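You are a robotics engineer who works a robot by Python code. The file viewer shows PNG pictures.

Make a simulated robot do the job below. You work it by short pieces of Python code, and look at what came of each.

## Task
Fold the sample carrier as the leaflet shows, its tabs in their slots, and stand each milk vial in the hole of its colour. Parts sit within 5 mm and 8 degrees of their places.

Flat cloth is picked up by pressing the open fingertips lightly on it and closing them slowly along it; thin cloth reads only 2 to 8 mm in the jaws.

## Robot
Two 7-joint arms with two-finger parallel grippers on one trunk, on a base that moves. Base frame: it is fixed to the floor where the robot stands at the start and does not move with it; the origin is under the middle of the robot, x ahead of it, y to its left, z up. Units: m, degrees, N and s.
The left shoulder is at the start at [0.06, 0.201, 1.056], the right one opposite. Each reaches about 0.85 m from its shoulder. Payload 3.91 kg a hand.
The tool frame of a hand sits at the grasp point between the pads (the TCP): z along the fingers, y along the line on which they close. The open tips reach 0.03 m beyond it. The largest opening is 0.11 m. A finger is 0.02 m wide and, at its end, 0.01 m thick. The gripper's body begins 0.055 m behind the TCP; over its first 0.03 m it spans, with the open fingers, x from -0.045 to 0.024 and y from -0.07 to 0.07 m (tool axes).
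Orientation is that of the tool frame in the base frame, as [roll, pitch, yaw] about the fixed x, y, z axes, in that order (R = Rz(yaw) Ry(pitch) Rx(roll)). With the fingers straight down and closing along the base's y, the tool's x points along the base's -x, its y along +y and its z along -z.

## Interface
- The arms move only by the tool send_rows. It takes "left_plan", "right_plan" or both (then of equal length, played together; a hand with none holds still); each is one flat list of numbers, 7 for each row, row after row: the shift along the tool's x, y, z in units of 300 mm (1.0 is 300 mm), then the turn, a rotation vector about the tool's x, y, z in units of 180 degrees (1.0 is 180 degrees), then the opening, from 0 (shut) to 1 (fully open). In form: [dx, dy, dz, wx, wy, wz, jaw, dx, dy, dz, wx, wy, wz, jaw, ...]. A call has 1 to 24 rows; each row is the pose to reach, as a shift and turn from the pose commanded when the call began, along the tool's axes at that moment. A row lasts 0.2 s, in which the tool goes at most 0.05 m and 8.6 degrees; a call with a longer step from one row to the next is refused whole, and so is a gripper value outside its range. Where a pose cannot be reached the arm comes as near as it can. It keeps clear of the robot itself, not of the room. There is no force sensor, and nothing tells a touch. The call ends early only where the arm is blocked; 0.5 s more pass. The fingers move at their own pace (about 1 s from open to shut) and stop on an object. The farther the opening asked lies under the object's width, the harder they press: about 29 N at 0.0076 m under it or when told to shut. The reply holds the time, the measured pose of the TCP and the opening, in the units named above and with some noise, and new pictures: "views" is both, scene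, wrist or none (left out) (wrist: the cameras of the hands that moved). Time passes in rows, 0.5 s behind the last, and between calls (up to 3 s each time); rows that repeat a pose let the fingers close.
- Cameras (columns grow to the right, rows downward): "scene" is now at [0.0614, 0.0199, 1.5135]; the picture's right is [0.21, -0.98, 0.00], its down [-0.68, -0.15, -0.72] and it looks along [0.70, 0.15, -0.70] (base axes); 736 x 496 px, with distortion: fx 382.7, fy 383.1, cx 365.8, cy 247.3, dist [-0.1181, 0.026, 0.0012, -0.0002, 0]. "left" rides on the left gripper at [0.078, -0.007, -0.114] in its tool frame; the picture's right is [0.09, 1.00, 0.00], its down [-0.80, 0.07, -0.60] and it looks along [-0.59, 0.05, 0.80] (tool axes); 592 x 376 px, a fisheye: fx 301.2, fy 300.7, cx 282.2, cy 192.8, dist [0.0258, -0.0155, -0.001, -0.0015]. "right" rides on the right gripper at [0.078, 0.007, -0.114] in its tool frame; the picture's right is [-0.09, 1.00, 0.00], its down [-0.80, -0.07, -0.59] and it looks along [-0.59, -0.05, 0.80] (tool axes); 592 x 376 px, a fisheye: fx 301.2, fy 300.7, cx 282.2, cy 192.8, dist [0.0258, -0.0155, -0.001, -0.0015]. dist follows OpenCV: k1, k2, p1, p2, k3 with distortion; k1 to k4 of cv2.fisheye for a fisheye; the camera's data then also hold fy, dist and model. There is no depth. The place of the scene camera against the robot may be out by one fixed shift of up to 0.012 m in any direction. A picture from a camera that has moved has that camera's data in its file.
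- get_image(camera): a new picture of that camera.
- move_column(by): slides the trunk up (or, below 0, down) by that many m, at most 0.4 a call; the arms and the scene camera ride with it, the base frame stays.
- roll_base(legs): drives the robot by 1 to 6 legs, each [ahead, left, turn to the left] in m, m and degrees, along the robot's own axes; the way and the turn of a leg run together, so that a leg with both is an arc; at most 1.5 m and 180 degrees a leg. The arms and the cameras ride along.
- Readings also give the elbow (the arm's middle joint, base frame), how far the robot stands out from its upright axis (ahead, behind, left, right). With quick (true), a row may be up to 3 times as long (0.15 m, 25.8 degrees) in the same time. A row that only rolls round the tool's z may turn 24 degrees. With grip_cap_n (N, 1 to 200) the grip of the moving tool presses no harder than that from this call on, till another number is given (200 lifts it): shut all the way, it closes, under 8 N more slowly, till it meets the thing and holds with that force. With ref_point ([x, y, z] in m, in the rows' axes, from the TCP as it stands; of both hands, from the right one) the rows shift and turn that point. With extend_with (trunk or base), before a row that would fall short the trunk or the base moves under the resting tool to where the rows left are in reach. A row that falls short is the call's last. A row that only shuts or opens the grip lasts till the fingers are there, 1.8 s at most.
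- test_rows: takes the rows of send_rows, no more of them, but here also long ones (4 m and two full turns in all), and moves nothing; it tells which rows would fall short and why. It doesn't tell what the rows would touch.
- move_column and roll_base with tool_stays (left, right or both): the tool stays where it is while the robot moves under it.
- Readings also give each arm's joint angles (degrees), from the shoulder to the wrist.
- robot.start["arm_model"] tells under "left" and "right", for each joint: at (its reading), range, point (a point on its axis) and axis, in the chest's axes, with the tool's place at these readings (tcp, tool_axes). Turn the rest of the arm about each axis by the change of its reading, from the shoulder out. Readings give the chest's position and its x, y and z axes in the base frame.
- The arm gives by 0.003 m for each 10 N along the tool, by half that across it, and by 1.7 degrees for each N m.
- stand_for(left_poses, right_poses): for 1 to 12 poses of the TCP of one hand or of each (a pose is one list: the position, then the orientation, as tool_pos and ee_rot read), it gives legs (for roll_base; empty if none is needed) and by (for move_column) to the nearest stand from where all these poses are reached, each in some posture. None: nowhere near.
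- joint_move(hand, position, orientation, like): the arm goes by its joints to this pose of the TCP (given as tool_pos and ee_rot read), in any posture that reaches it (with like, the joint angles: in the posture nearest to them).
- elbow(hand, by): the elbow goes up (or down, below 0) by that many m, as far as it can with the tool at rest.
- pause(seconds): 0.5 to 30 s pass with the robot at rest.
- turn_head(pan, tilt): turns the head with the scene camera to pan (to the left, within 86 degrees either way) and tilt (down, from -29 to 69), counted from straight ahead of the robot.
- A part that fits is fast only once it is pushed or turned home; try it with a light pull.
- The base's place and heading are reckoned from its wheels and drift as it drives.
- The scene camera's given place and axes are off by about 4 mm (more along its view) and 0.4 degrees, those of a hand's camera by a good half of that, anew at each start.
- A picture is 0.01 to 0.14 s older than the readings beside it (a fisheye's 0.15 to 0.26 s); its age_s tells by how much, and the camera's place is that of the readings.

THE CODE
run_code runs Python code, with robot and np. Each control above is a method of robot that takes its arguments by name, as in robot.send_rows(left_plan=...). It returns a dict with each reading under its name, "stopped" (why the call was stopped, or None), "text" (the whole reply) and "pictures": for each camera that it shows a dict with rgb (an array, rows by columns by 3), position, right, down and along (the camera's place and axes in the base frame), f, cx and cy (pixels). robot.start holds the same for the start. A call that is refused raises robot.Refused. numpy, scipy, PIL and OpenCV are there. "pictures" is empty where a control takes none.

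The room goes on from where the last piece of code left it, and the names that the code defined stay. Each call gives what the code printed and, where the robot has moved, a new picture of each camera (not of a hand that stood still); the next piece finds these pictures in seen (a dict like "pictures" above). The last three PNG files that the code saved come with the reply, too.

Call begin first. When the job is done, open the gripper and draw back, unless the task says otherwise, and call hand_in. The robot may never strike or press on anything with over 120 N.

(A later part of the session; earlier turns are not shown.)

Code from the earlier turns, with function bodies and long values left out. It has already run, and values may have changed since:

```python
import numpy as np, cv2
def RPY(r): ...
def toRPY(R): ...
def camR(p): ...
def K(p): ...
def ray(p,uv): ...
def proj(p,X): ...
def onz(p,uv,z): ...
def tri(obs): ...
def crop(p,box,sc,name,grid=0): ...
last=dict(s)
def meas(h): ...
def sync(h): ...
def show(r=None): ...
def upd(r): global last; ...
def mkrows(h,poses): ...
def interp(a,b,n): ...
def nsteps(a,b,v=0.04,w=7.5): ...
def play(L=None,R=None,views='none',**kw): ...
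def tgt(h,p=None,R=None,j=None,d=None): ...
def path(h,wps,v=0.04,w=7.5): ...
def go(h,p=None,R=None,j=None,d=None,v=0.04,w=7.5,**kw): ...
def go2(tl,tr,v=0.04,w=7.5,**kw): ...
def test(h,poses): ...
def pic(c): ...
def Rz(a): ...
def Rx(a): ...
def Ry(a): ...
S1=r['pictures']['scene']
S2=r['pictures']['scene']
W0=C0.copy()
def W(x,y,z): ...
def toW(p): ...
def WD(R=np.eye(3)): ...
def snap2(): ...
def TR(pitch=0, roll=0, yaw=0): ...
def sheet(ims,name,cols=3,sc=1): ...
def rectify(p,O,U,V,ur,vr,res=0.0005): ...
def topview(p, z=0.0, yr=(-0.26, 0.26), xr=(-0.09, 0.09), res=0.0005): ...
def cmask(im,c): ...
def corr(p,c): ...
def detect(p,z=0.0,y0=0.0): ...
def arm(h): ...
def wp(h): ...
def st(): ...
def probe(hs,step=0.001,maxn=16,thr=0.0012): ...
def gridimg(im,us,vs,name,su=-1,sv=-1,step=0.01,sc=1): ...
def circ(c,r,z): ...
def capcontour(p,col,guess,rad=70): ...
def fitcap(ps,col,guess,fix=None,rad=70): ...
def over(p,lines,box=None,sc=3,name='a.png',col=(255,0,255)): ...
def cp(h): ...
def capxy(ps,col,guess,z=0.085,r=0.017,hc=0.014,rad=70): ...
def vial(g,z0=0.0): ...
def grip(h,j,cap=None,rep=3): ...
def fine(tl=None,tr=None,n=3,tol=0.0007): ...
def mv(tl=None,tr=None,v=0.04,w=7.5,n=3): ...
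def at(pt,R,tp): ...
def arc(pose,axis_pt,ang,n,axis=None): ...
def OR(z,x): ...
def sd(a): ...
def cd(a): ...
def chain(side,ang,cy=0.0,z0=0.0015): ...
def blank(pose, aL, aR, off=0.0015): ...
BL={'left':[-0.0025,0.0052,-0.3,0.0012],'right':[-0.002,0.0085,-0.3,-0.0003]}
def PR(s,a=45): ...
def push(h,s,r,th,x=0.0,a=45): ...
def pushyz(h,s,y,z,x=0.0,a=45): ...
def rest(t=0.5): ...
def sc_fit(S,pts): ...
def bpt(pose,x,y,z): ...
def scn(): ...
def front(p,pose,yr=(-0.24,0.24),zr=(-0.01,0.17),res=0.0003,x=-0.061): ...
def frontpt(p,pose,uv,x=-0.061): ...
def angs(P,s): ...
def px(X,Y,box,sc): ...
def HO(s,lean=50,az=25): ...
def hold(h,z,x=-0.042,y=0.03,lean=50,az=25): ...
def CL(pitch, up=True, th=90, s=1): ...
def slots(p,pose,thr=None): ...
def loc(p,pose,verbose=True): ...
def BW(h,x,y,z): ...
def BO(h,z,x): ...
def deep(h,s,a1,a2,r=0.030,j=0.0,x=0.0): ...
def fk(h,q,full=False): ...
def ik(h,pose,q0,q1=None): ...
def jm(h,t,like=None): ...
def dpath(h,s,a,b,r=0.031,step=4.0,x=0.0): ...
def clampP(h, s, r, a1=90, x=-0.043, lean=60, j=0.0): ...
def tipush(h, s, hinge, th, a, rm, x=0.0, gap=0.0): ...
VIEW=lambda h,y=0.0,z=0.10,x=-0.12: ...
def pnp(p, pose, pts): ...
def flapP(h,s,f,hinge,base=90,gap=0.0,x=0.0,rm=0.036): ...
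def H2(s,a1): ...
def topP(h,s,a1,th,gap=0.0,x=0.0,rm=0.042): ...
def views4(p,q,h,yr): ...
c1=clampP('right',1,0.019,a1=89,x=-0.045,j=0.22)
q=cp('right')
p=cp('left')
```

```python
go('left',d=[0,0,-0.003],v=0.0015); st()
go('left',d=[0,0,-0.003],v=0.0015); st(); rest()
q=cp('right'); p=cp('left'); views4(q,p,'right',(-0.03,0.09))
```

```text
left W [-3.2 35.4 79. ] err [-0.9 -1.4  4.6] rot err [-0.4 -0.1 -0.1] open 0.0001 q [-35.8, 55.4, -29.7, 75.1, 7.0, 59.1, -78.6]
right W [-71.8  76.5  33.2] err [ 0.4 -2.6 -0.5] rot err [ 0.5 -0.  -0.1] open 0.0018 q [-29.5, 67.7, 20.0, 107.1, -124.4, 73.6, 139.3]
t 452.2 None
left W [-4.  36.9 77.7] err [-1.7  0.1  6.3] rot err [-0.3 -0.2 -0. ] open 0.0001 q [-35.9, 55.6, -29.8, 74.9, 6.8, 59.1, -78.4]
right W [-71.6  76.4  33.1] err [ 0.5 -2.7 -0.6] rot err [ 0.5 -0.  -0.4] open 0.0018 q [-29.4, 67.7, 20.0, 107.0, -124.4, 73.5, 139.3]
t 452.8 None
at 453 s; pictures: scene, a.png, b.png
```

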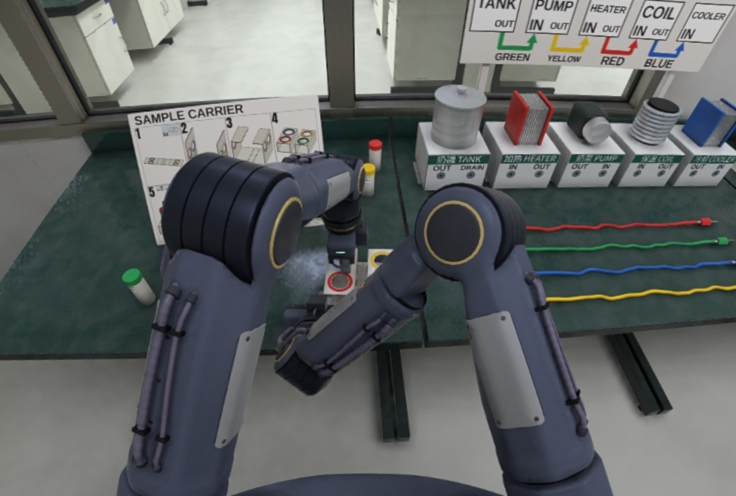

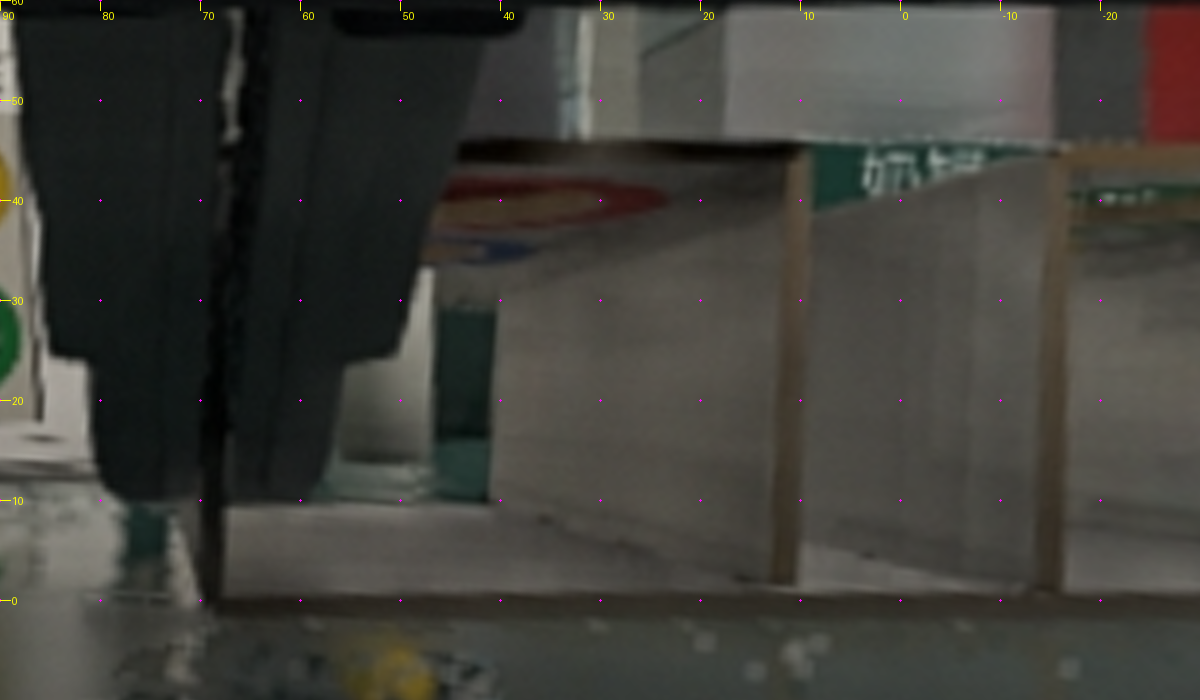

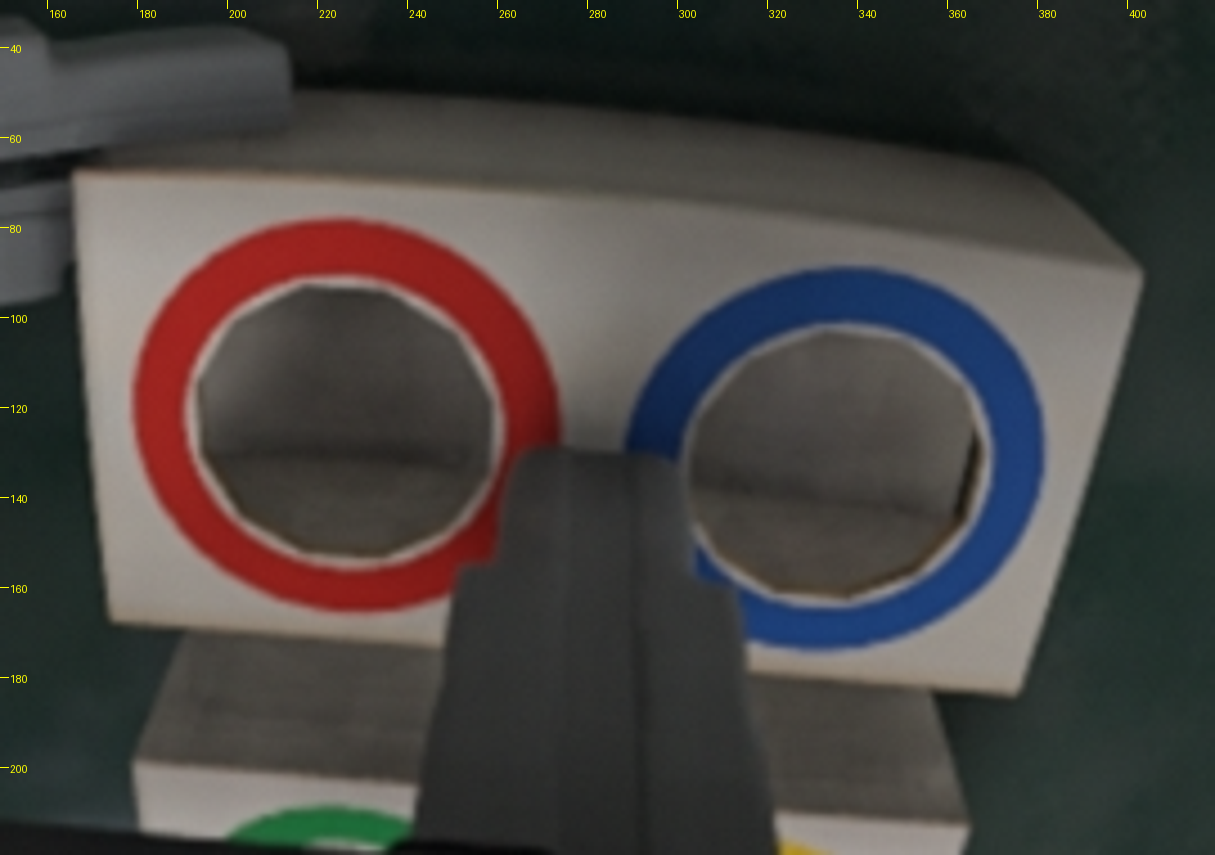

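```python
go('left',d=[0,0,-0.003],v=0.0015); st(); rest()
q=cp('right'); gridimg(*front(q,BL['right'],yr=(-0.03,0.09),zr=(-0.01,0.06),res=0.0001),'c.png')
go('left',d=[0,0,0.018],v=0.002); st(); rest(1.0)
q=cp('right'); p=cp('left'); views4(q,p,'right',(-0.03,0.09))
```

```text
left W [-3.7 36.5 77.4] err [-1.4 -0.3  9. ] rot err [-0.  -0.3 -0.1] open 0.0001 q [-35.9, 55.8, -29.8, 74.7, 6.8, 59.2, -78.3]
right W [-71.3  76.1  33.1] err [ 0.9 -3.  -0.6] rot err [ 0.6  0.1 -0.4] open 0.0018 q [-29.3, 67.7, 20.0, 107.0, -124.5, 73.4, 139.4]
t 453.9 None
left W [-0.5 35.9 86.1] err [ 1.8 -0.9 -0.3] rot err [-0.1 -0.2 -0.1] open 0.0001 q [-36.2, 54.8, -29.7, 74.5, 6.4, 60.4, -78.1]
right W [-70.9  76.4  33.5] err [ 1.3 -2.7 -0.2] rot err [ 0.1 -0.  -0.1] open 0.0019 q [-29.6, 67.6, 20.0, 106.9, -123.9, 73.6, 138.6]
t 456.5 None
at 458 s; pictures: scene, left, c.png, a.png, b.png
```

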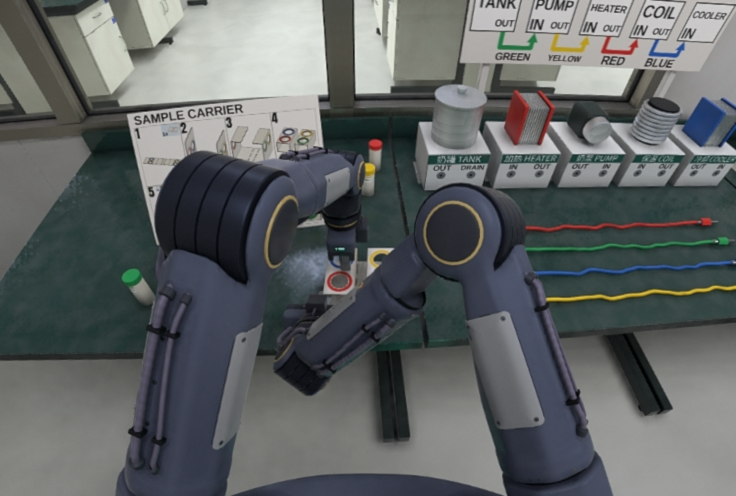

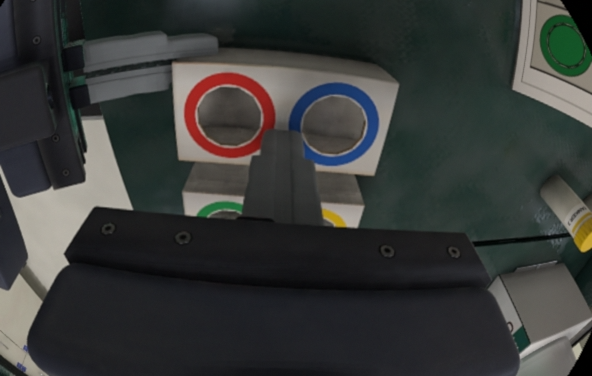

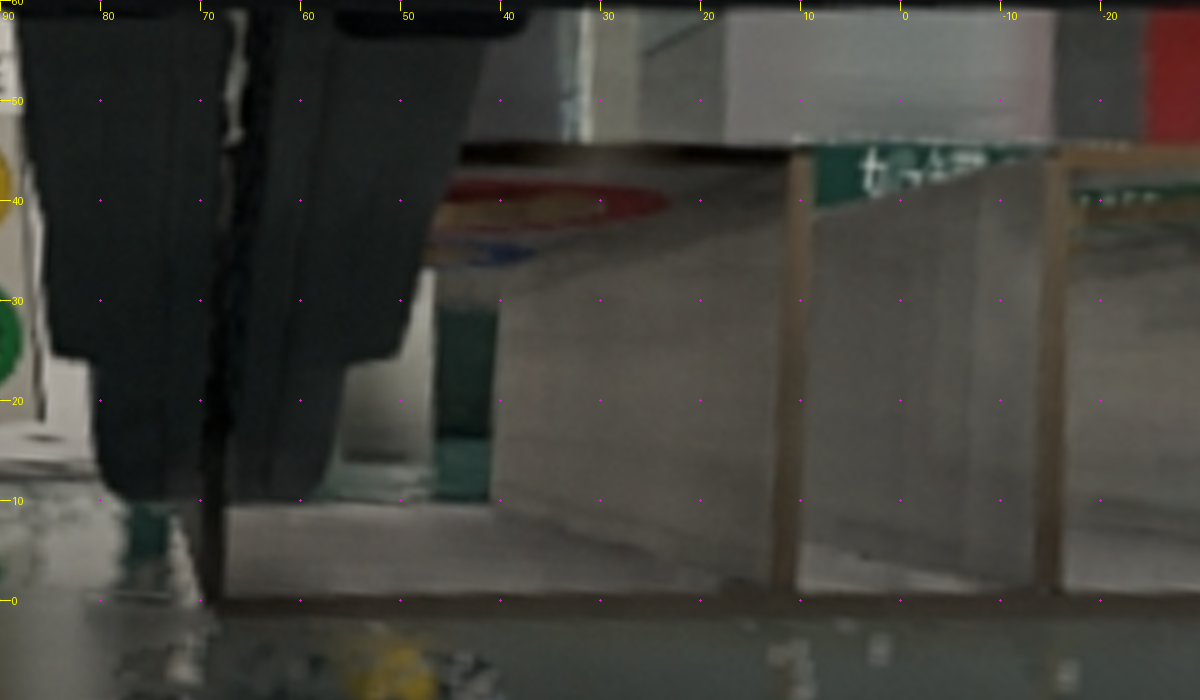

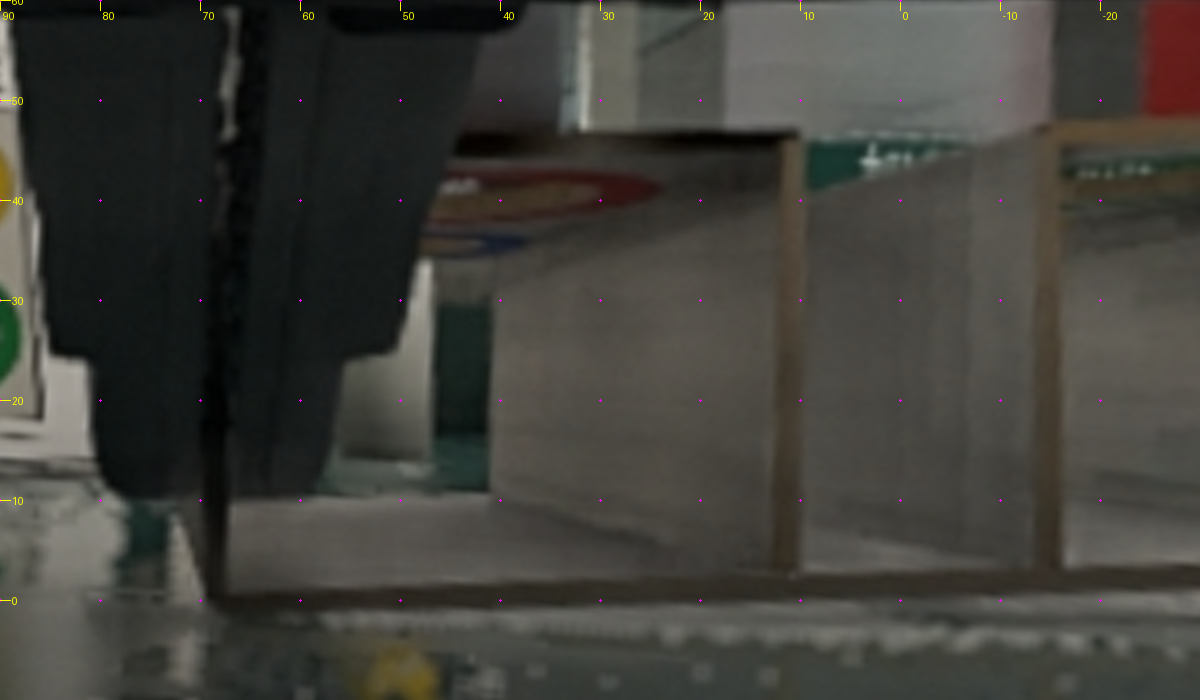

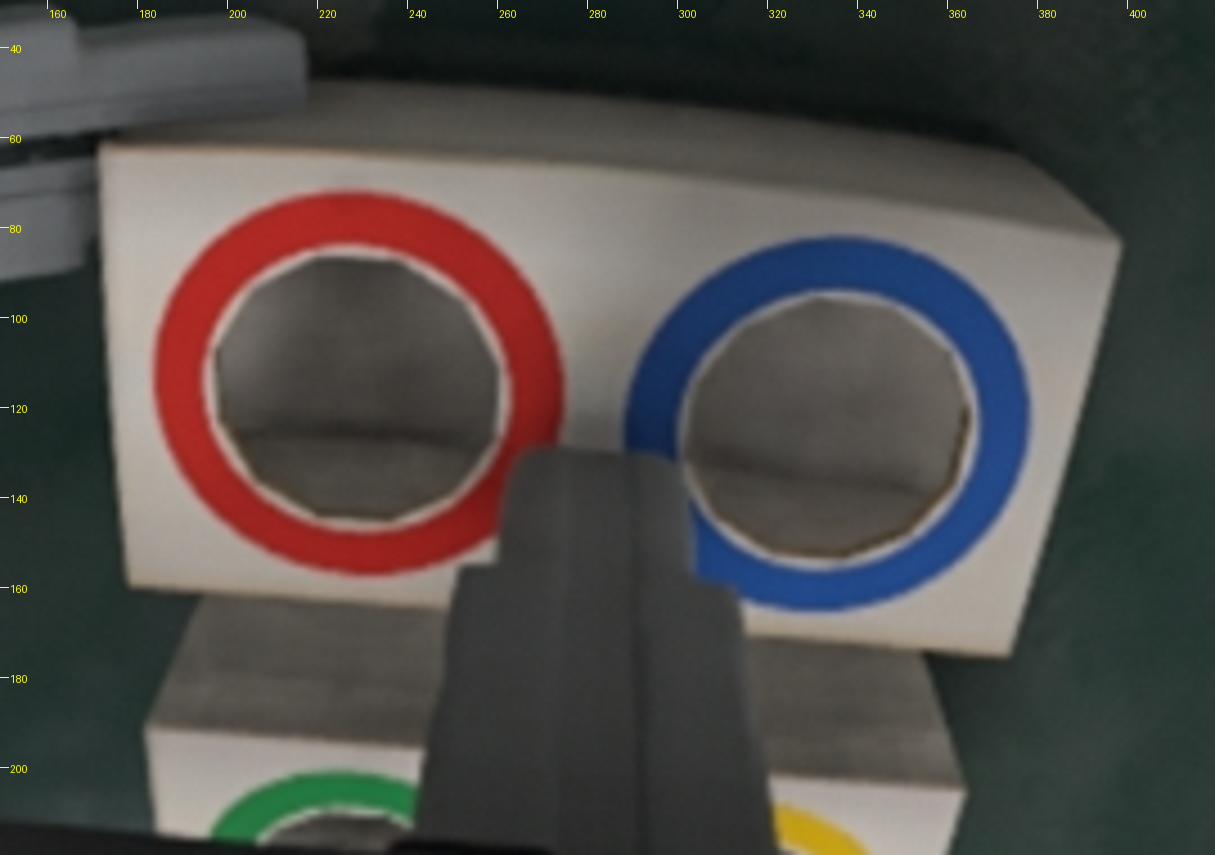

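```python
play(R=[clampP('right',1,0.019,a1=a,x=-0.045) for a in(90,91)])
go('left',d=[0,0,0.05],v=0.015)
grip('right',0.2,rep=3); sync('right')
play(R=path('right',[clampP('right',1,0.043,a1=90,x=-0.09,j=0.2)],v=0.01))
mv(None,hold('right',0.06,x=-0.12,y=0.0,lean=58,az=0),n=0); rest(2); q=cp('right')
gridimg(*front(q,BL['right'],yr=(-0.09,0.09),zr=(-0.01,0.07),res=0.00013),'a.png')
```

```text
at 466 s; pictures: scene, right, left, a.png
```

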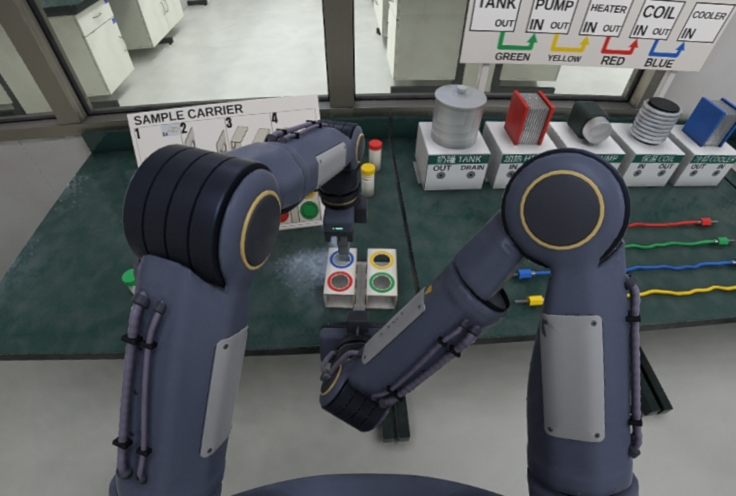

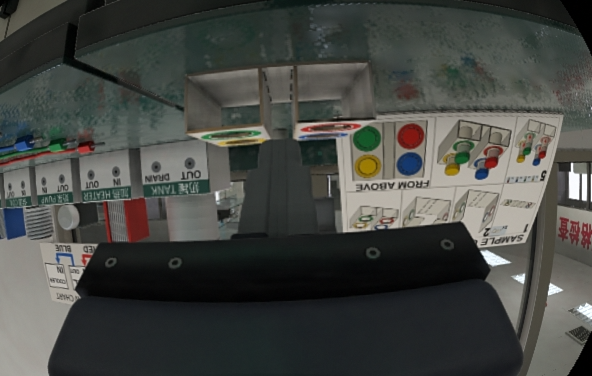

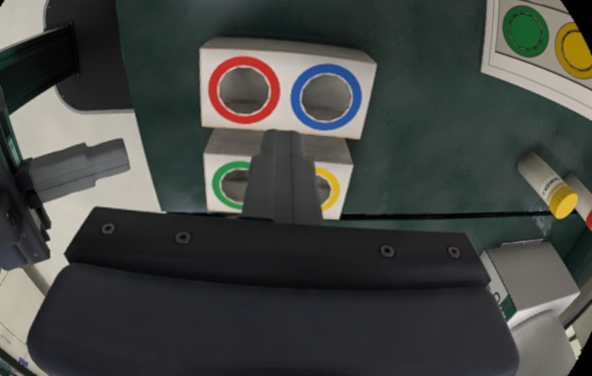

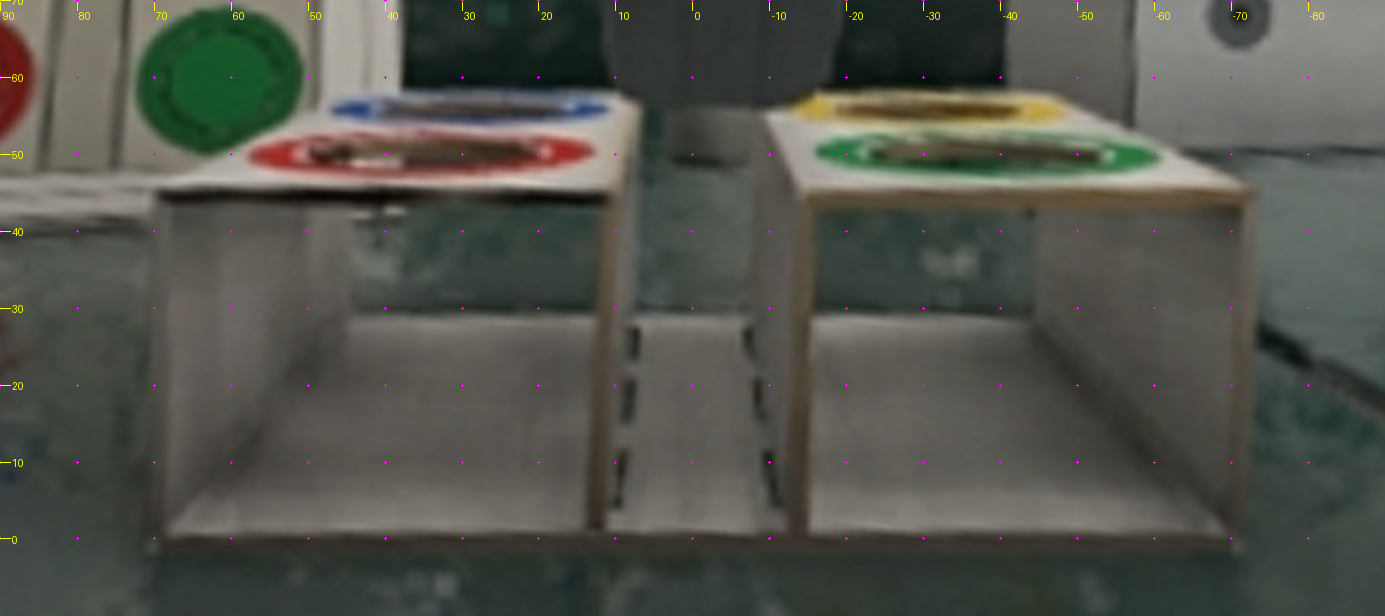

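```python
mv(tgt('left',W(-0.02,0.26,0.22),TR(0,0,-10),0.6),hold('right',0.17,x=-0.10,y=-0.2,lean=45,az=10),n=0)
mv(None,tgt('right',W(-0.02,-0.22,0.22),TR(10,0,10),0.6),n=0); st()
print(toW(np.r_[last['robot x, y, heading'][:2],0]),last['stands out'])
Sa=scn()
r=upd(robot.roll_base(legs=[[0.11,0,0]])); print(r['stopped'],toW(np.r_[last['robot x, y, heading'][:2],0]),last['robot x, y, heading'])
sync('left');sync('right'); st()
Sb=scn()
for col,g0 in(('yellow',(0.30,-0.014)),('red',(0.39,-0.03))):
    print(col,capxy([Sa],col,g0,rad=14),capxy([Sb],col,g0,rad=14))
```

```text
left W [-17.6 257.6 218.7] err [ 2.4 -2.4 -1.3] rot err [-0.2 -0.3 -0.3] open 0.0662 q [-32.8, 39.0, -55.8, 72.7, 12.6, 77.3, -26.9]
right W [ -17.6 -219.3  220. ] err [2.4 0.7 0. ] rot err [0.3 0.1 0.1] open 0.0665 q [3.8, 26.0, 17.0, 82.9, -29.2, 68.1, 9.5]
t 470.3 None
[-0.5521 -0.0112 -0.8505] [0.581, 0.287, 0.329, 0.388]
None [-0.443  -0.0134 -0.8505] [0.1754, -0.1528, 13.8]
left W [ 89.6 260.5 218.3] err [0. 0. 0.] rot err [-0.  0. -0.] open 0.0662 q [-32.7, 39.1, -55.8, 72.6, 12.6, 77.4, -26.9]
right W [  91.  -218.7  220. ] err [0. 0. 0.] rot err [ 0.  0. -0.] open 0.0665 q [3.8, 25.9, 17.0, 83.0, -29.3, 67.8, 9.6]
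t 471.9 None
yellow (array([ 0.3004, -0.0101]), np.float64(0.46150464270593733)) (array([ 0.2989, -0.01  ]), np.float64(0.5844894316587251))
red (array([ 0.4134, -0.0314]), np.float64(0.5244209922036822)) (array([ 0.4125, -0.0308]), np.float64(0.5575599629736817))
at 472 s; pictures: scene, right, left
```

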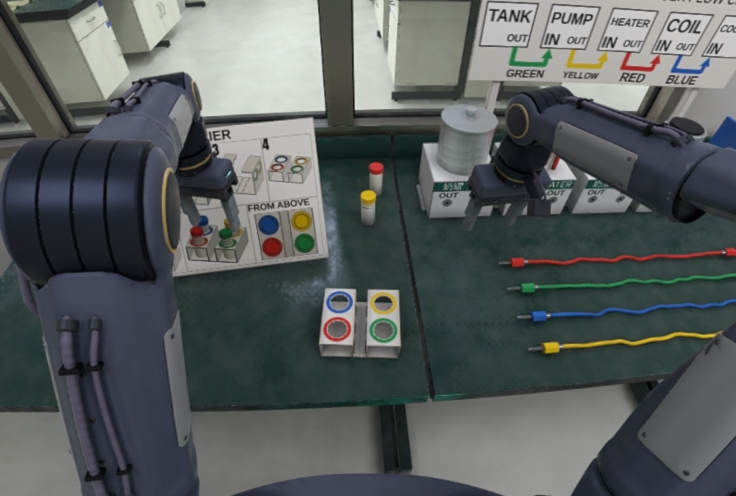

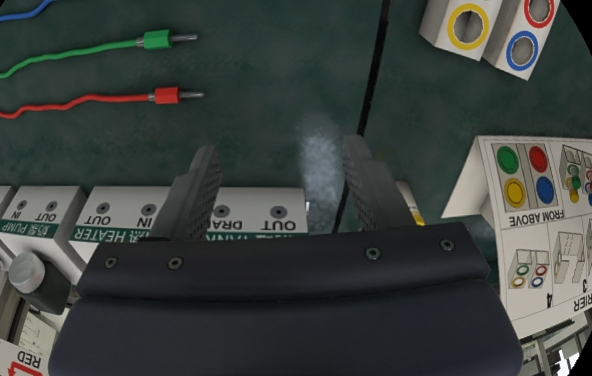

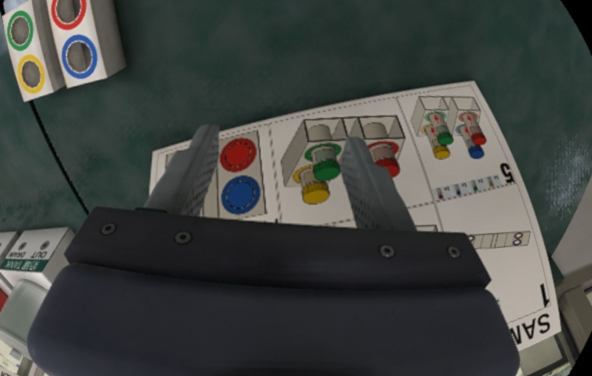

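```python
mv(tgt('left',W(-0.05,0.33,0.2),TR(0,0,-10),0.6),None,n=0)
def PO(lean,az): # fingers lean `lean` from vertical toward azimuth az (0 = ahead, + = left); camera underneath
    return OR((sd(lean)*cd(az),sd(lean)*sd(az),-cd(lean)),(0,0,-1))
VP=[]
for pos,le,az in(((0.14,-0.16,0.2),45,25),((0.2,-0.07,0.22),50,25),((0.17,-0.04,0.17),55,0)):
    t=tgt('right',W(*pos),PO(le,az),0.6); s_=test('right',[t])
    if 'every row' not in s_: print(s_); continue
    mv(None,t,n=0); rest(); VP.append(cp('right'))
st()
for i,p in enumerate(VP): crop(p,(100,0,592,260),3,'abc'[i]+'.png',grid=20)
Sc=scn()
```

```text
left W [-47.3 326.6 199. ] err [ 2.7 -3.4 -1. ] rot err [-0.2 -0.2 -0.1] open 0.0662 q [-46.8, 16.8, -68.7, 101.2, -3.2, 65.3, -29.1]
right W [171.2 -37.8 168.8] err [ 1.2  2.2 -1.2] rot err [ 0.3 -0.3  0.2] open 0.0665 q [-62.5, 57.0, -55.7, 97.0, -32.7, -0.3, 64.0]
t 479.7 None
at 480 s; pictures: scene, right, left, a.png, b.png, c.png
```

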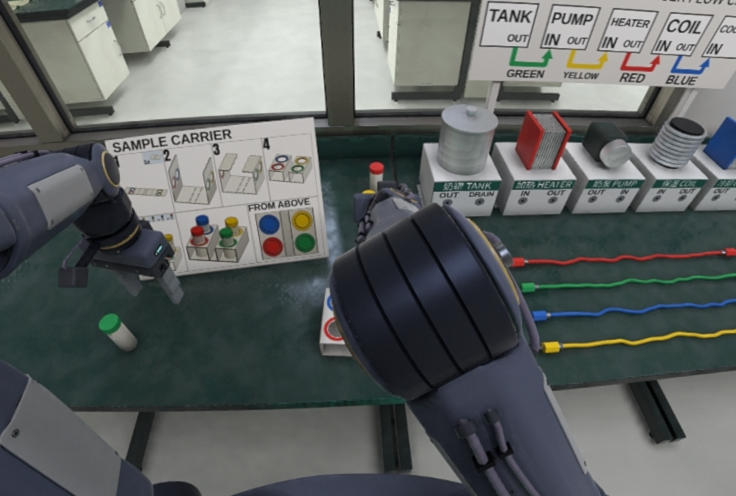

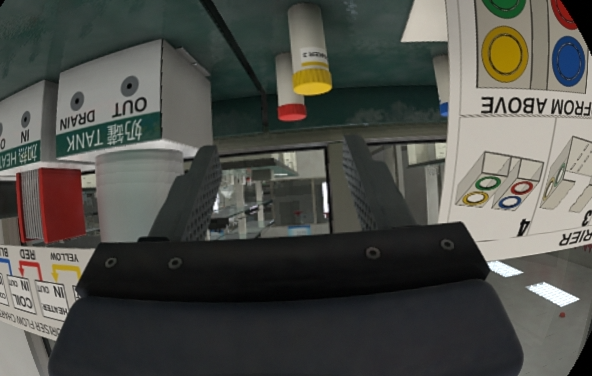

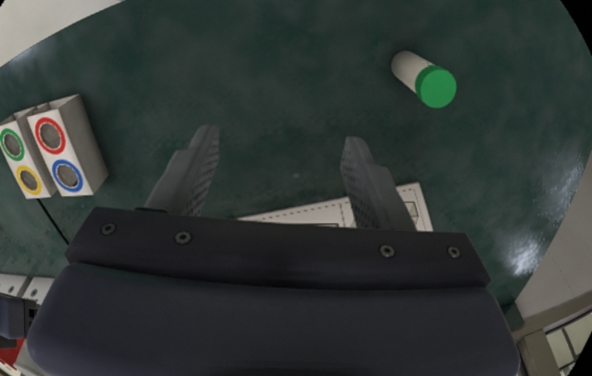

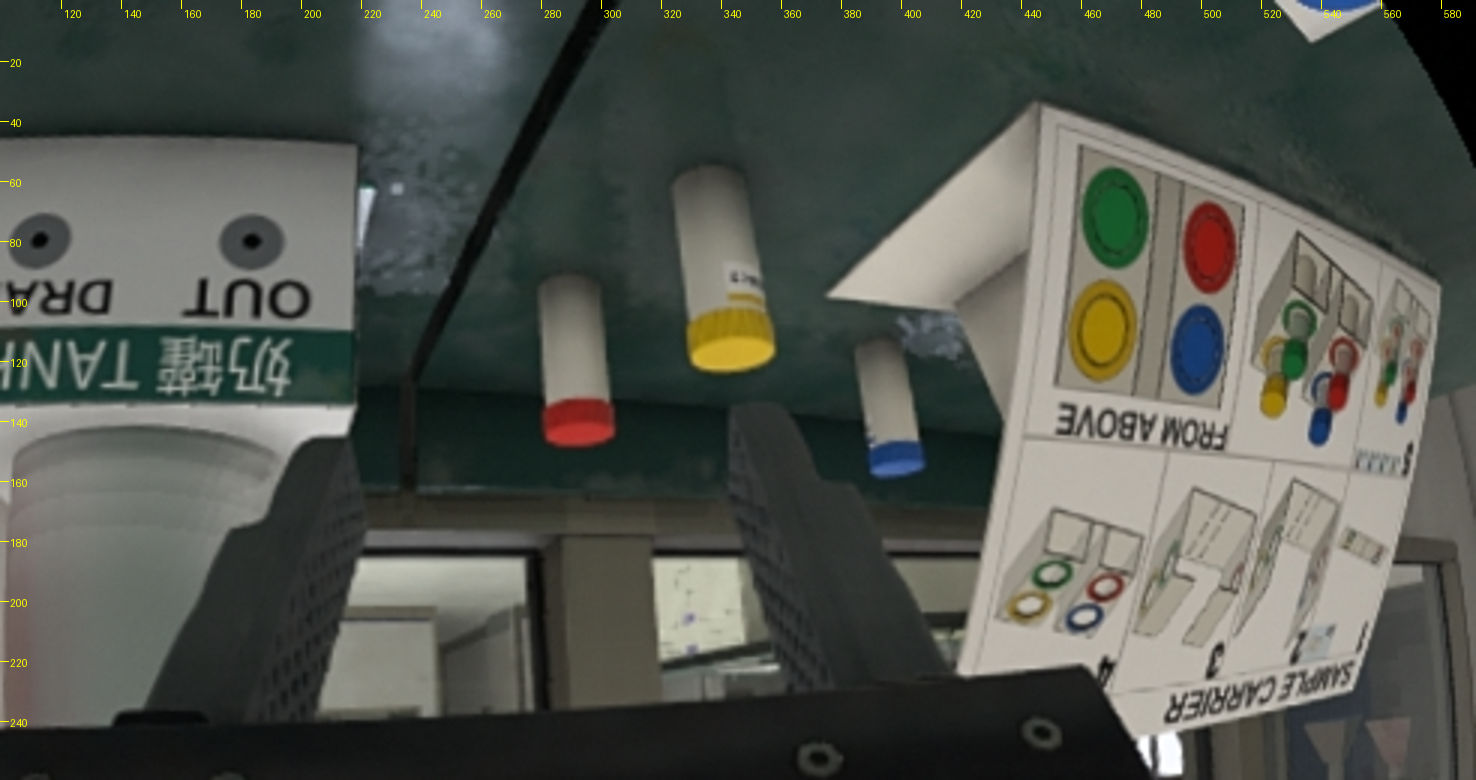

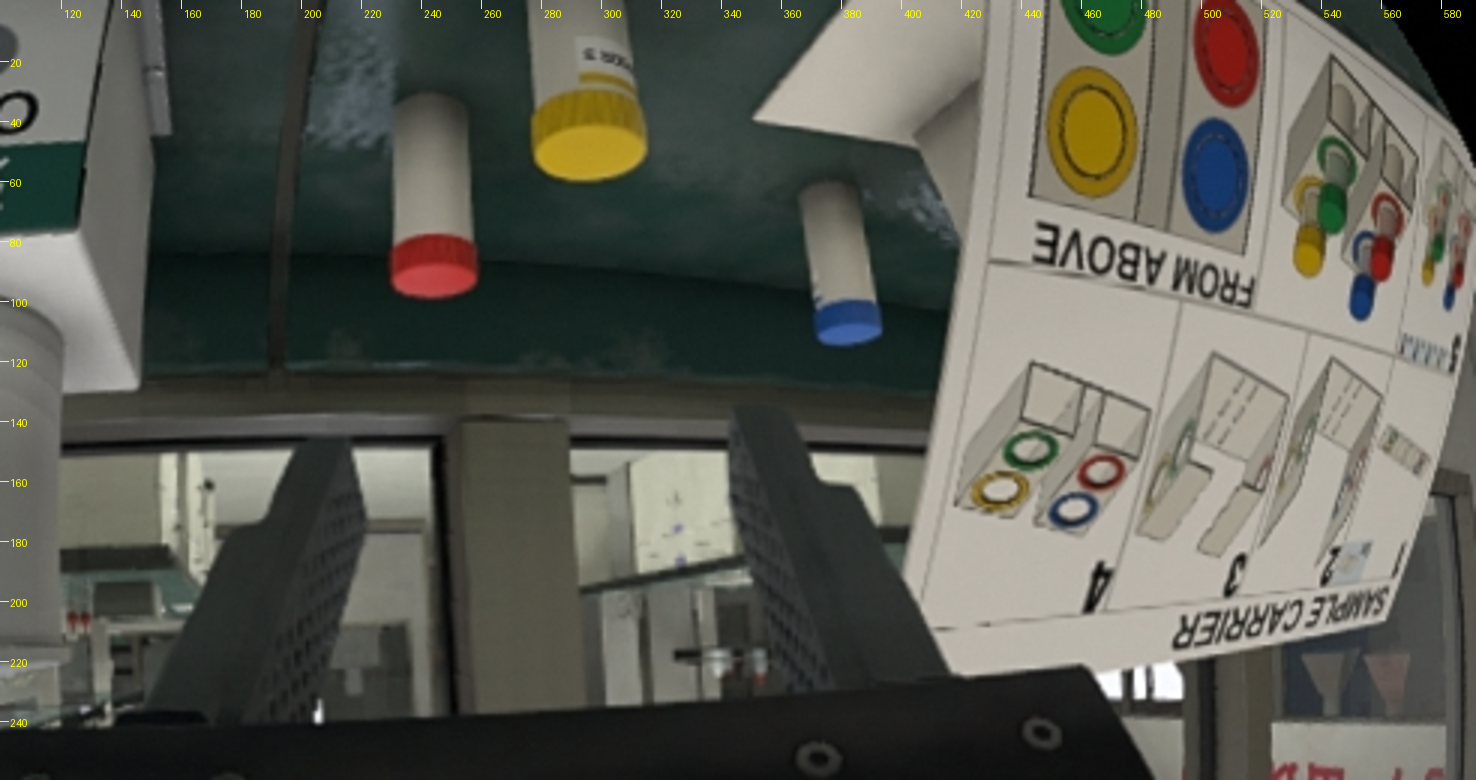

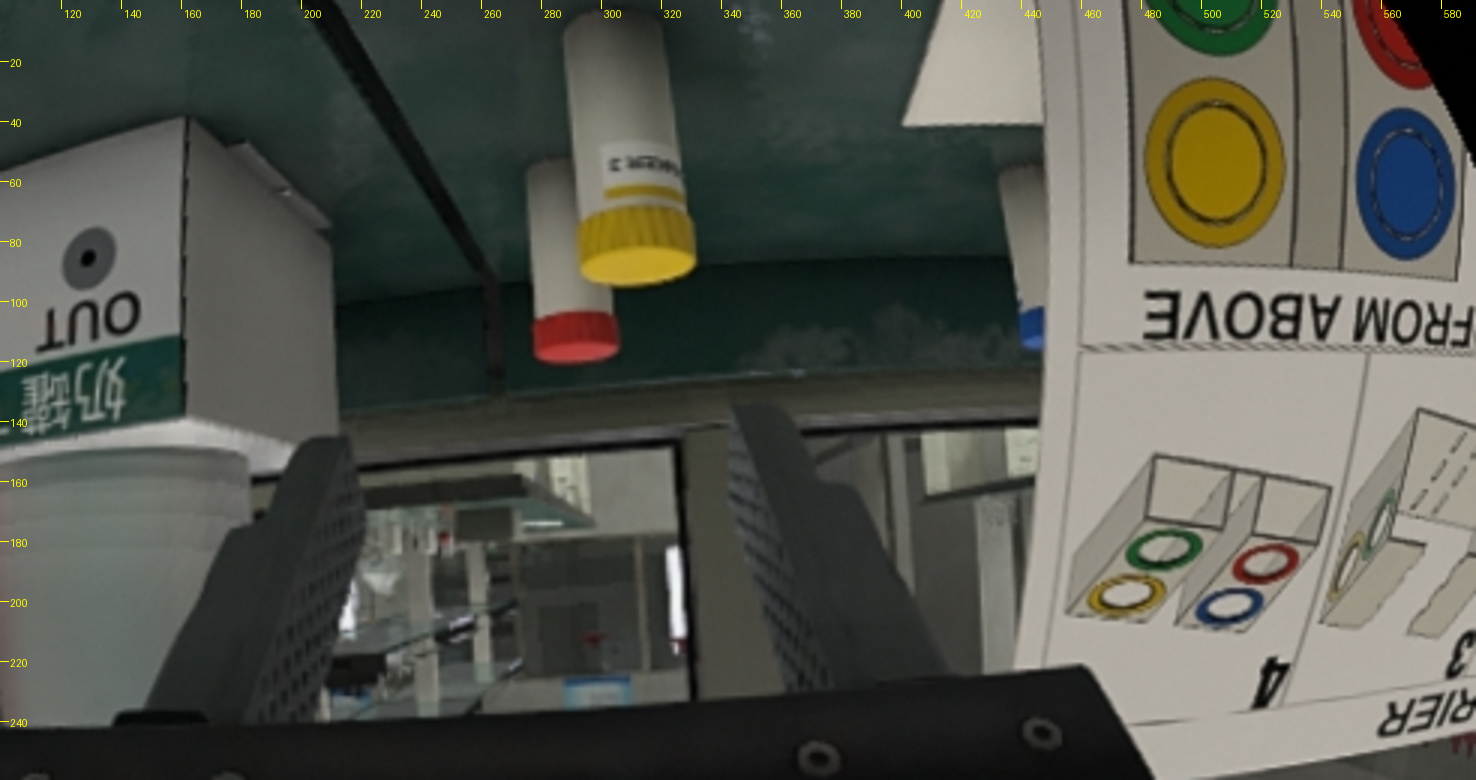

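```python
B=(100,0)
def T(*obs): 
    X,e=tri(obs); return np.round(toW(X),3),[float(np.abs(a).max()) for a in e]
print('blue cap',T((VP[0],px(897,466,B,3)),(VP[1],px(848,330,B,3))))
for col,g0 in(('yellow',(0.30,-0.01)),('red',(0.4125,-0.031))): print(col,capxy(VP,col,g0,rad=25),[capxy([p],col,g0,rad=25) for p in VP])
bl0=T((VP[0],px(897,466,B,3)),(VP[1],px(848,330,B,3)))[0]
print('blue',[capxy([p],'blue',bl0[:2],rad=20) for p in VP[:2]])
print('leaf front-right',toW(onz(VP[0],px(1038,102,B,3),W0[2])),toW(onz(Sc,(329,256),W0[2])))
print('leaf base back-right',T((VP[0],px(828,295,B,3)),(VP[1],px(754,118,B,3)),(VP[2],px(902,125,B,3))))
print('leaf strut',T((VP[0],px(955,305,B,3)),(VP[1],px(915,140,B,3))))
print('leaf top-right',T((Sa,(319,96)),(Sb,(314,118)),(S1,(390.5,122))),T((Sb,(314,118)),(VP[1],px(893,650,B,3))))
print('leaf top-left',T((S2,(110,134)),(S1,(205,140))))
print('tank box fl bottom',T((VP[0],px(357,146,B,3)),(VP[2],px(188,117,B,3)),(Sc,(429,218))))
print('tank box fl top',T((VP[0],px(356,406,B,3)),(VP[1],px(78,233,B,3)),(VP[2],px(184,418,B,3))))
print('tank box bl top',T((VP[1],px(140,388,B,3)),(Sc,(422,144))))
print('tank lid',T((Sb,(467,118)),(S1,(517,124))))
print('back splash bottom',toW(onz(VP[1],[px(300,255,B,3),px(700,272,B,3)],W0[2])))
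print('chart bl',T((Sb,(468,81)),(S1,(510,92))))
```

```text
blue cap (array([0.401, 0.187, 0.086]), [0.3, 0.3])
yellow (array([ 0.2915, -0.0082]), np.float64(0.6968714043167271)) [(array([ 0.293 , -0.0086]), np.float64(0.4313125231884155)), (array([ 0.2915, -0.0082]), np.float64(0.3320251832775115)), (array([ 0.2895, -0.008 ]), np.float64(0.5180930381295102))]
red (array([ 0.4008, -0.027 ]), np.float64(0.8236845711624577)) [(array([ 0.4038, -0.0274]), np.float64(0.8425995513161404)), (array([ 0.4002, -0.0265]), np.float64(0.5237978570174483)), (array([ 0.3992, -0.0272]), np.float64(0.4910311021130259))]
blue [(array([0.4161, 0.2023]), np.float64(0.6748675621895629)), (array([0.4122, 0.1988]), np.float64(0.5444036548748117))]
leaf front-right [[0.1763 0.0836 0.    ]] [[0.1821 0.08   0.    ]]
leaf base back-right (array([0.358, 0.112, 0.004]), [0.3, 0.5, 0.3])
leaf strut (array([ 0.346,  0.206, -0.002]), [0.0, 0.1])
leaf top-right (array([0.331, 0.1  , 0.259]), [0.3, 1.7, 1.4]) (array([0.326, 0.109, 0.253]), [5.8, 9.2])
leaf top-left (array([0.257, 0.518, 0.261]), [0.3, 0.3])
tank box fl bottom (array([ 0.309, -0.16 , -0.   ]), [0.8, 1.9, 1.2])
tank box fl top (array([ 0.308, -0.157,  0.112]), [0.8, 1.7, 0.8])
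tank box bl top (array([ 0.469, -0.147,  0.11 ]), [1.8, 1.0])
tank lid (array([ 0.383, -0.232,  0.231]), [1.9, 1.6])
back splash bottom [[ 0.5624 -0.0603  0.    ]
 [ 0.5364  0.1925  0.    ]]
chart bl (array([ 0.539, -0.26 ,  0.251]), [0.4, 0.3])
at 480 s; pictures: none, as the robot has not moved
```

```python
GP=(0,0,0.015)
def gpose(xy,R,back=0.0,z=0.078,j=0.6,up=0.0): return (at((xy[0],xy[1],z+up),R,GP)-R[:,2]*back,R,j)
Ry_=PO(38,0); YEL=np.array([0.2915,-0.0082])
t=tgt('right',W(0.12,-0.12,0.2),PO(30,0),0.6); mv(None,t,n=0)
q0=np.array(last['right_joint angles']); q1,e=ik('right',t,[0,35,15,90,-30,35,15],-5); print(np.round(q0),np.round(q1),e)
print(max(np.linalg.norm(fk('right',q0+(q1-q0)*u)[0]-t[0]) for u in np.linspace(0,1,11)))
print(test('right',[gpose(YEL,Ry_,0.07),gpose(YEL,Ry_),gpose(YEL,Ry_,up=0.06)]))
jm('right',t,q1); st()
mv(None,gpose(YEL,Ry_,0.065),v=0.025); rest(); q=cp('right'); st()
g,e=capxy([q],'yellow',YEL,rad=40); print(g,e)
over(q,vial(g),(150,20,420,240),4)
```

```text
[-32.  30. -17.  93. -31.  38.  35.] [ -5.  30.  20.  94. -55.  48.  51.] 0.0004010008934949888
0.010221087325416121
every row is in reach
left W [-48.  325.5 199.1] err [ 2.  -4.5 -0.9] rot err [-0.2 -0.2 -0.1] open 0.0662 q [-46.7, 16.8, -68.6, 101.3, -3.1, 65.1, -29.2]
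right W [ 119.5 -120.1  200. ] err [0. 0. 0.] rot err [-0. -0.  0.] open 0.0665 q [-5.8, 29.8, 19.6, 93.6, -54.2, 47.6, 50.3]
t 482.5 None
left W [-47.8 325.9 199. ] err [ 2.2 -4.1 -1. ] rot err [-0.2 -0.2 -0.1] open 0.0662 q [-46.9, 16.7, -68.7, 101.4, -3.2, 65.1, -29.1]
right W [242.   -7.8 142.7] err [-0.3  0.4  1.7] rot err [ 0.  -0.1  0.1] open 0.0665 q [-17.7, 56.9, 12.5, 65.4, -64.1, 44.2, 57.9]
t 486.8 None
[ 0.2888 -0.0076] 0.9213465543457093
at 487 s; pictures: scene, right, a.png
```

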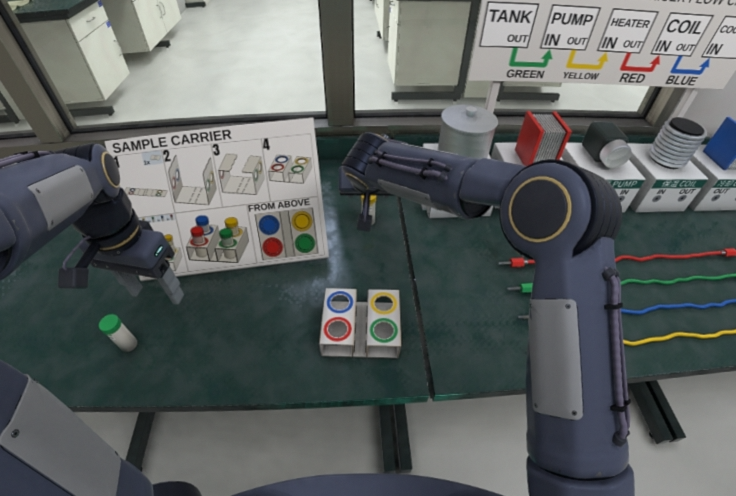

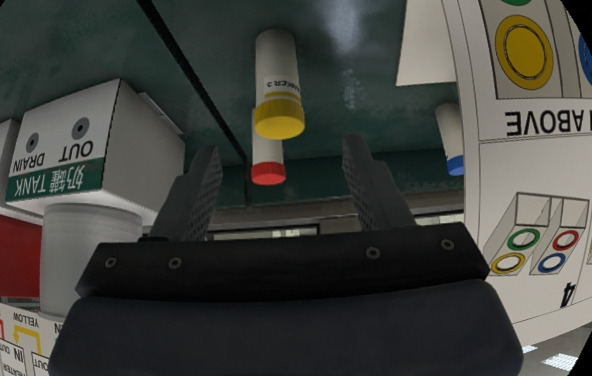

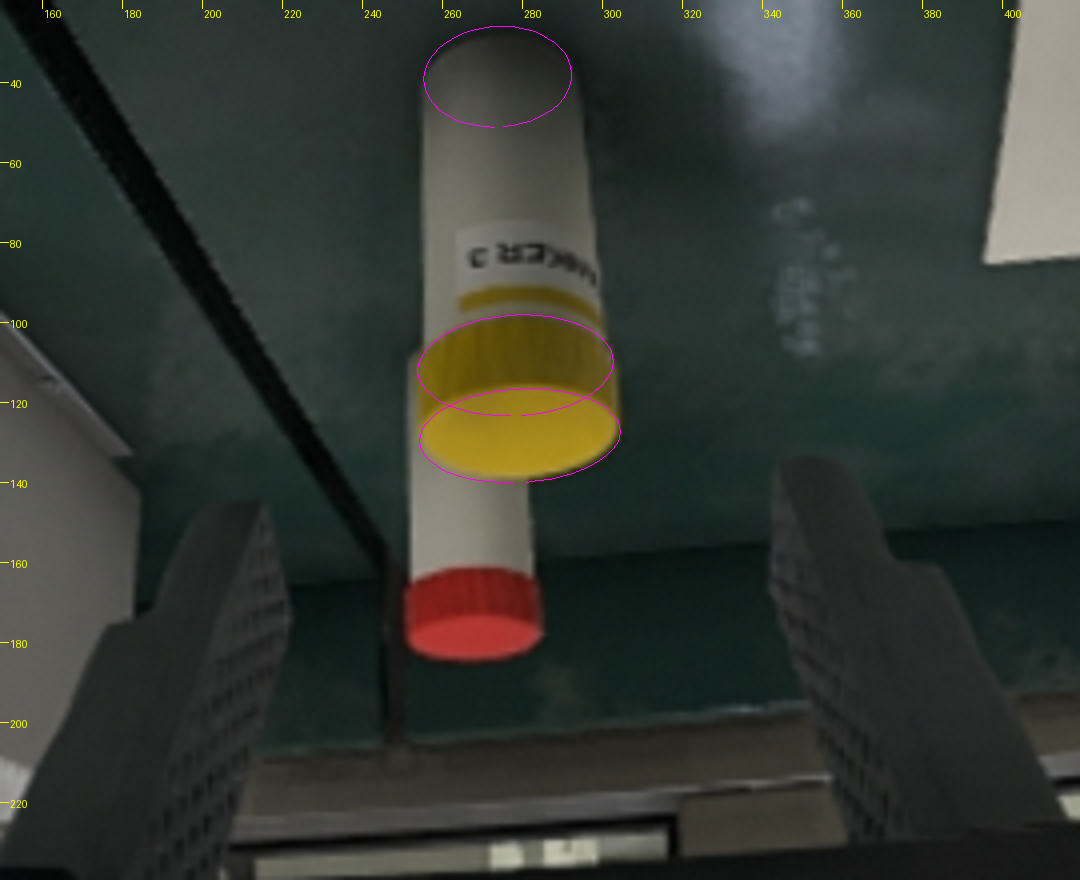

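```python
YEL=np.array([0.290,-0.0077])
mv(None,gpose(YEL,Ry_,j=0.55),v=0.015); st()
grip('right',0,cap=15,rep=5); print('open',last['right_opening'])
rest(); q=cp('right'); GY=q
def inhand(p,col,xy):
    x,e,n=fitcap([p],col,(xy[0],xy[1],0.085),fix=[0.017,0.014],rad=60); P,R=p['tool']
    print('cap',np.round(x[:3]*1000,1),e)
    return R.T@(W(*x[:3])-P),R.T@np.array([0,0,1.0]),x
top_t,ax_t,x=inhand(q,'yellow',YEL); print(top_t,ax_t)
over(q,[circ(x,0.017,x[2]),circ(x,0.017,x[2]-0.014),circ(x,0.0157,x[2]-0.086)],(150,0,420,240),4)
if 0.03<last['right_opening']<0.037:
    go('right',d=[0,0,0.07],v=0.015); st()
```

```text
left W [-47.6 327.3 198.1] err [ 2.4 -2.7 -1.9] rot err [-0.2 -0.2 -0.1] open 0.0662 q [-46.9, 16.7, -68.7, 101.4, -3.2, 65.1, -29.1]
right W [280.7  -7.5  88.4] err [-0.1  0.2 -1.4] rot err [ 0.4  0.2 -0.5] open 0.0603 q [-15.1, 66.8, 13.3, 55.4, -65.5, 42.4, 55.6]
t 490.4 None
open 0.0336
cap [315.3  -7.7  77.8] 5.961465507552753
[-0.0203 -0.0001  0.0302] [-0.6143  0.0028 -0.7891]
left W [-47.5 327.4 198. ] err [ 2.5 -2.6 -2. ] rot err [-0.2 -0.2 -0.1] open 0.0662 q [-46.9, 16.7, -68.7, 101.4, -3.2, 65.1, -29.1]
right W [279.6  -9.4 159.8] err [-1.2 -1.7 -0. ] rot err [ 0.2  0.1 -0.4] open 0.0336 q [-16.4, 62.1, 16.0, 51.9, -60.8, 49.7, 48.5]
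t 494.8 None
at 495 s; pictures: scene, right, a.png
```

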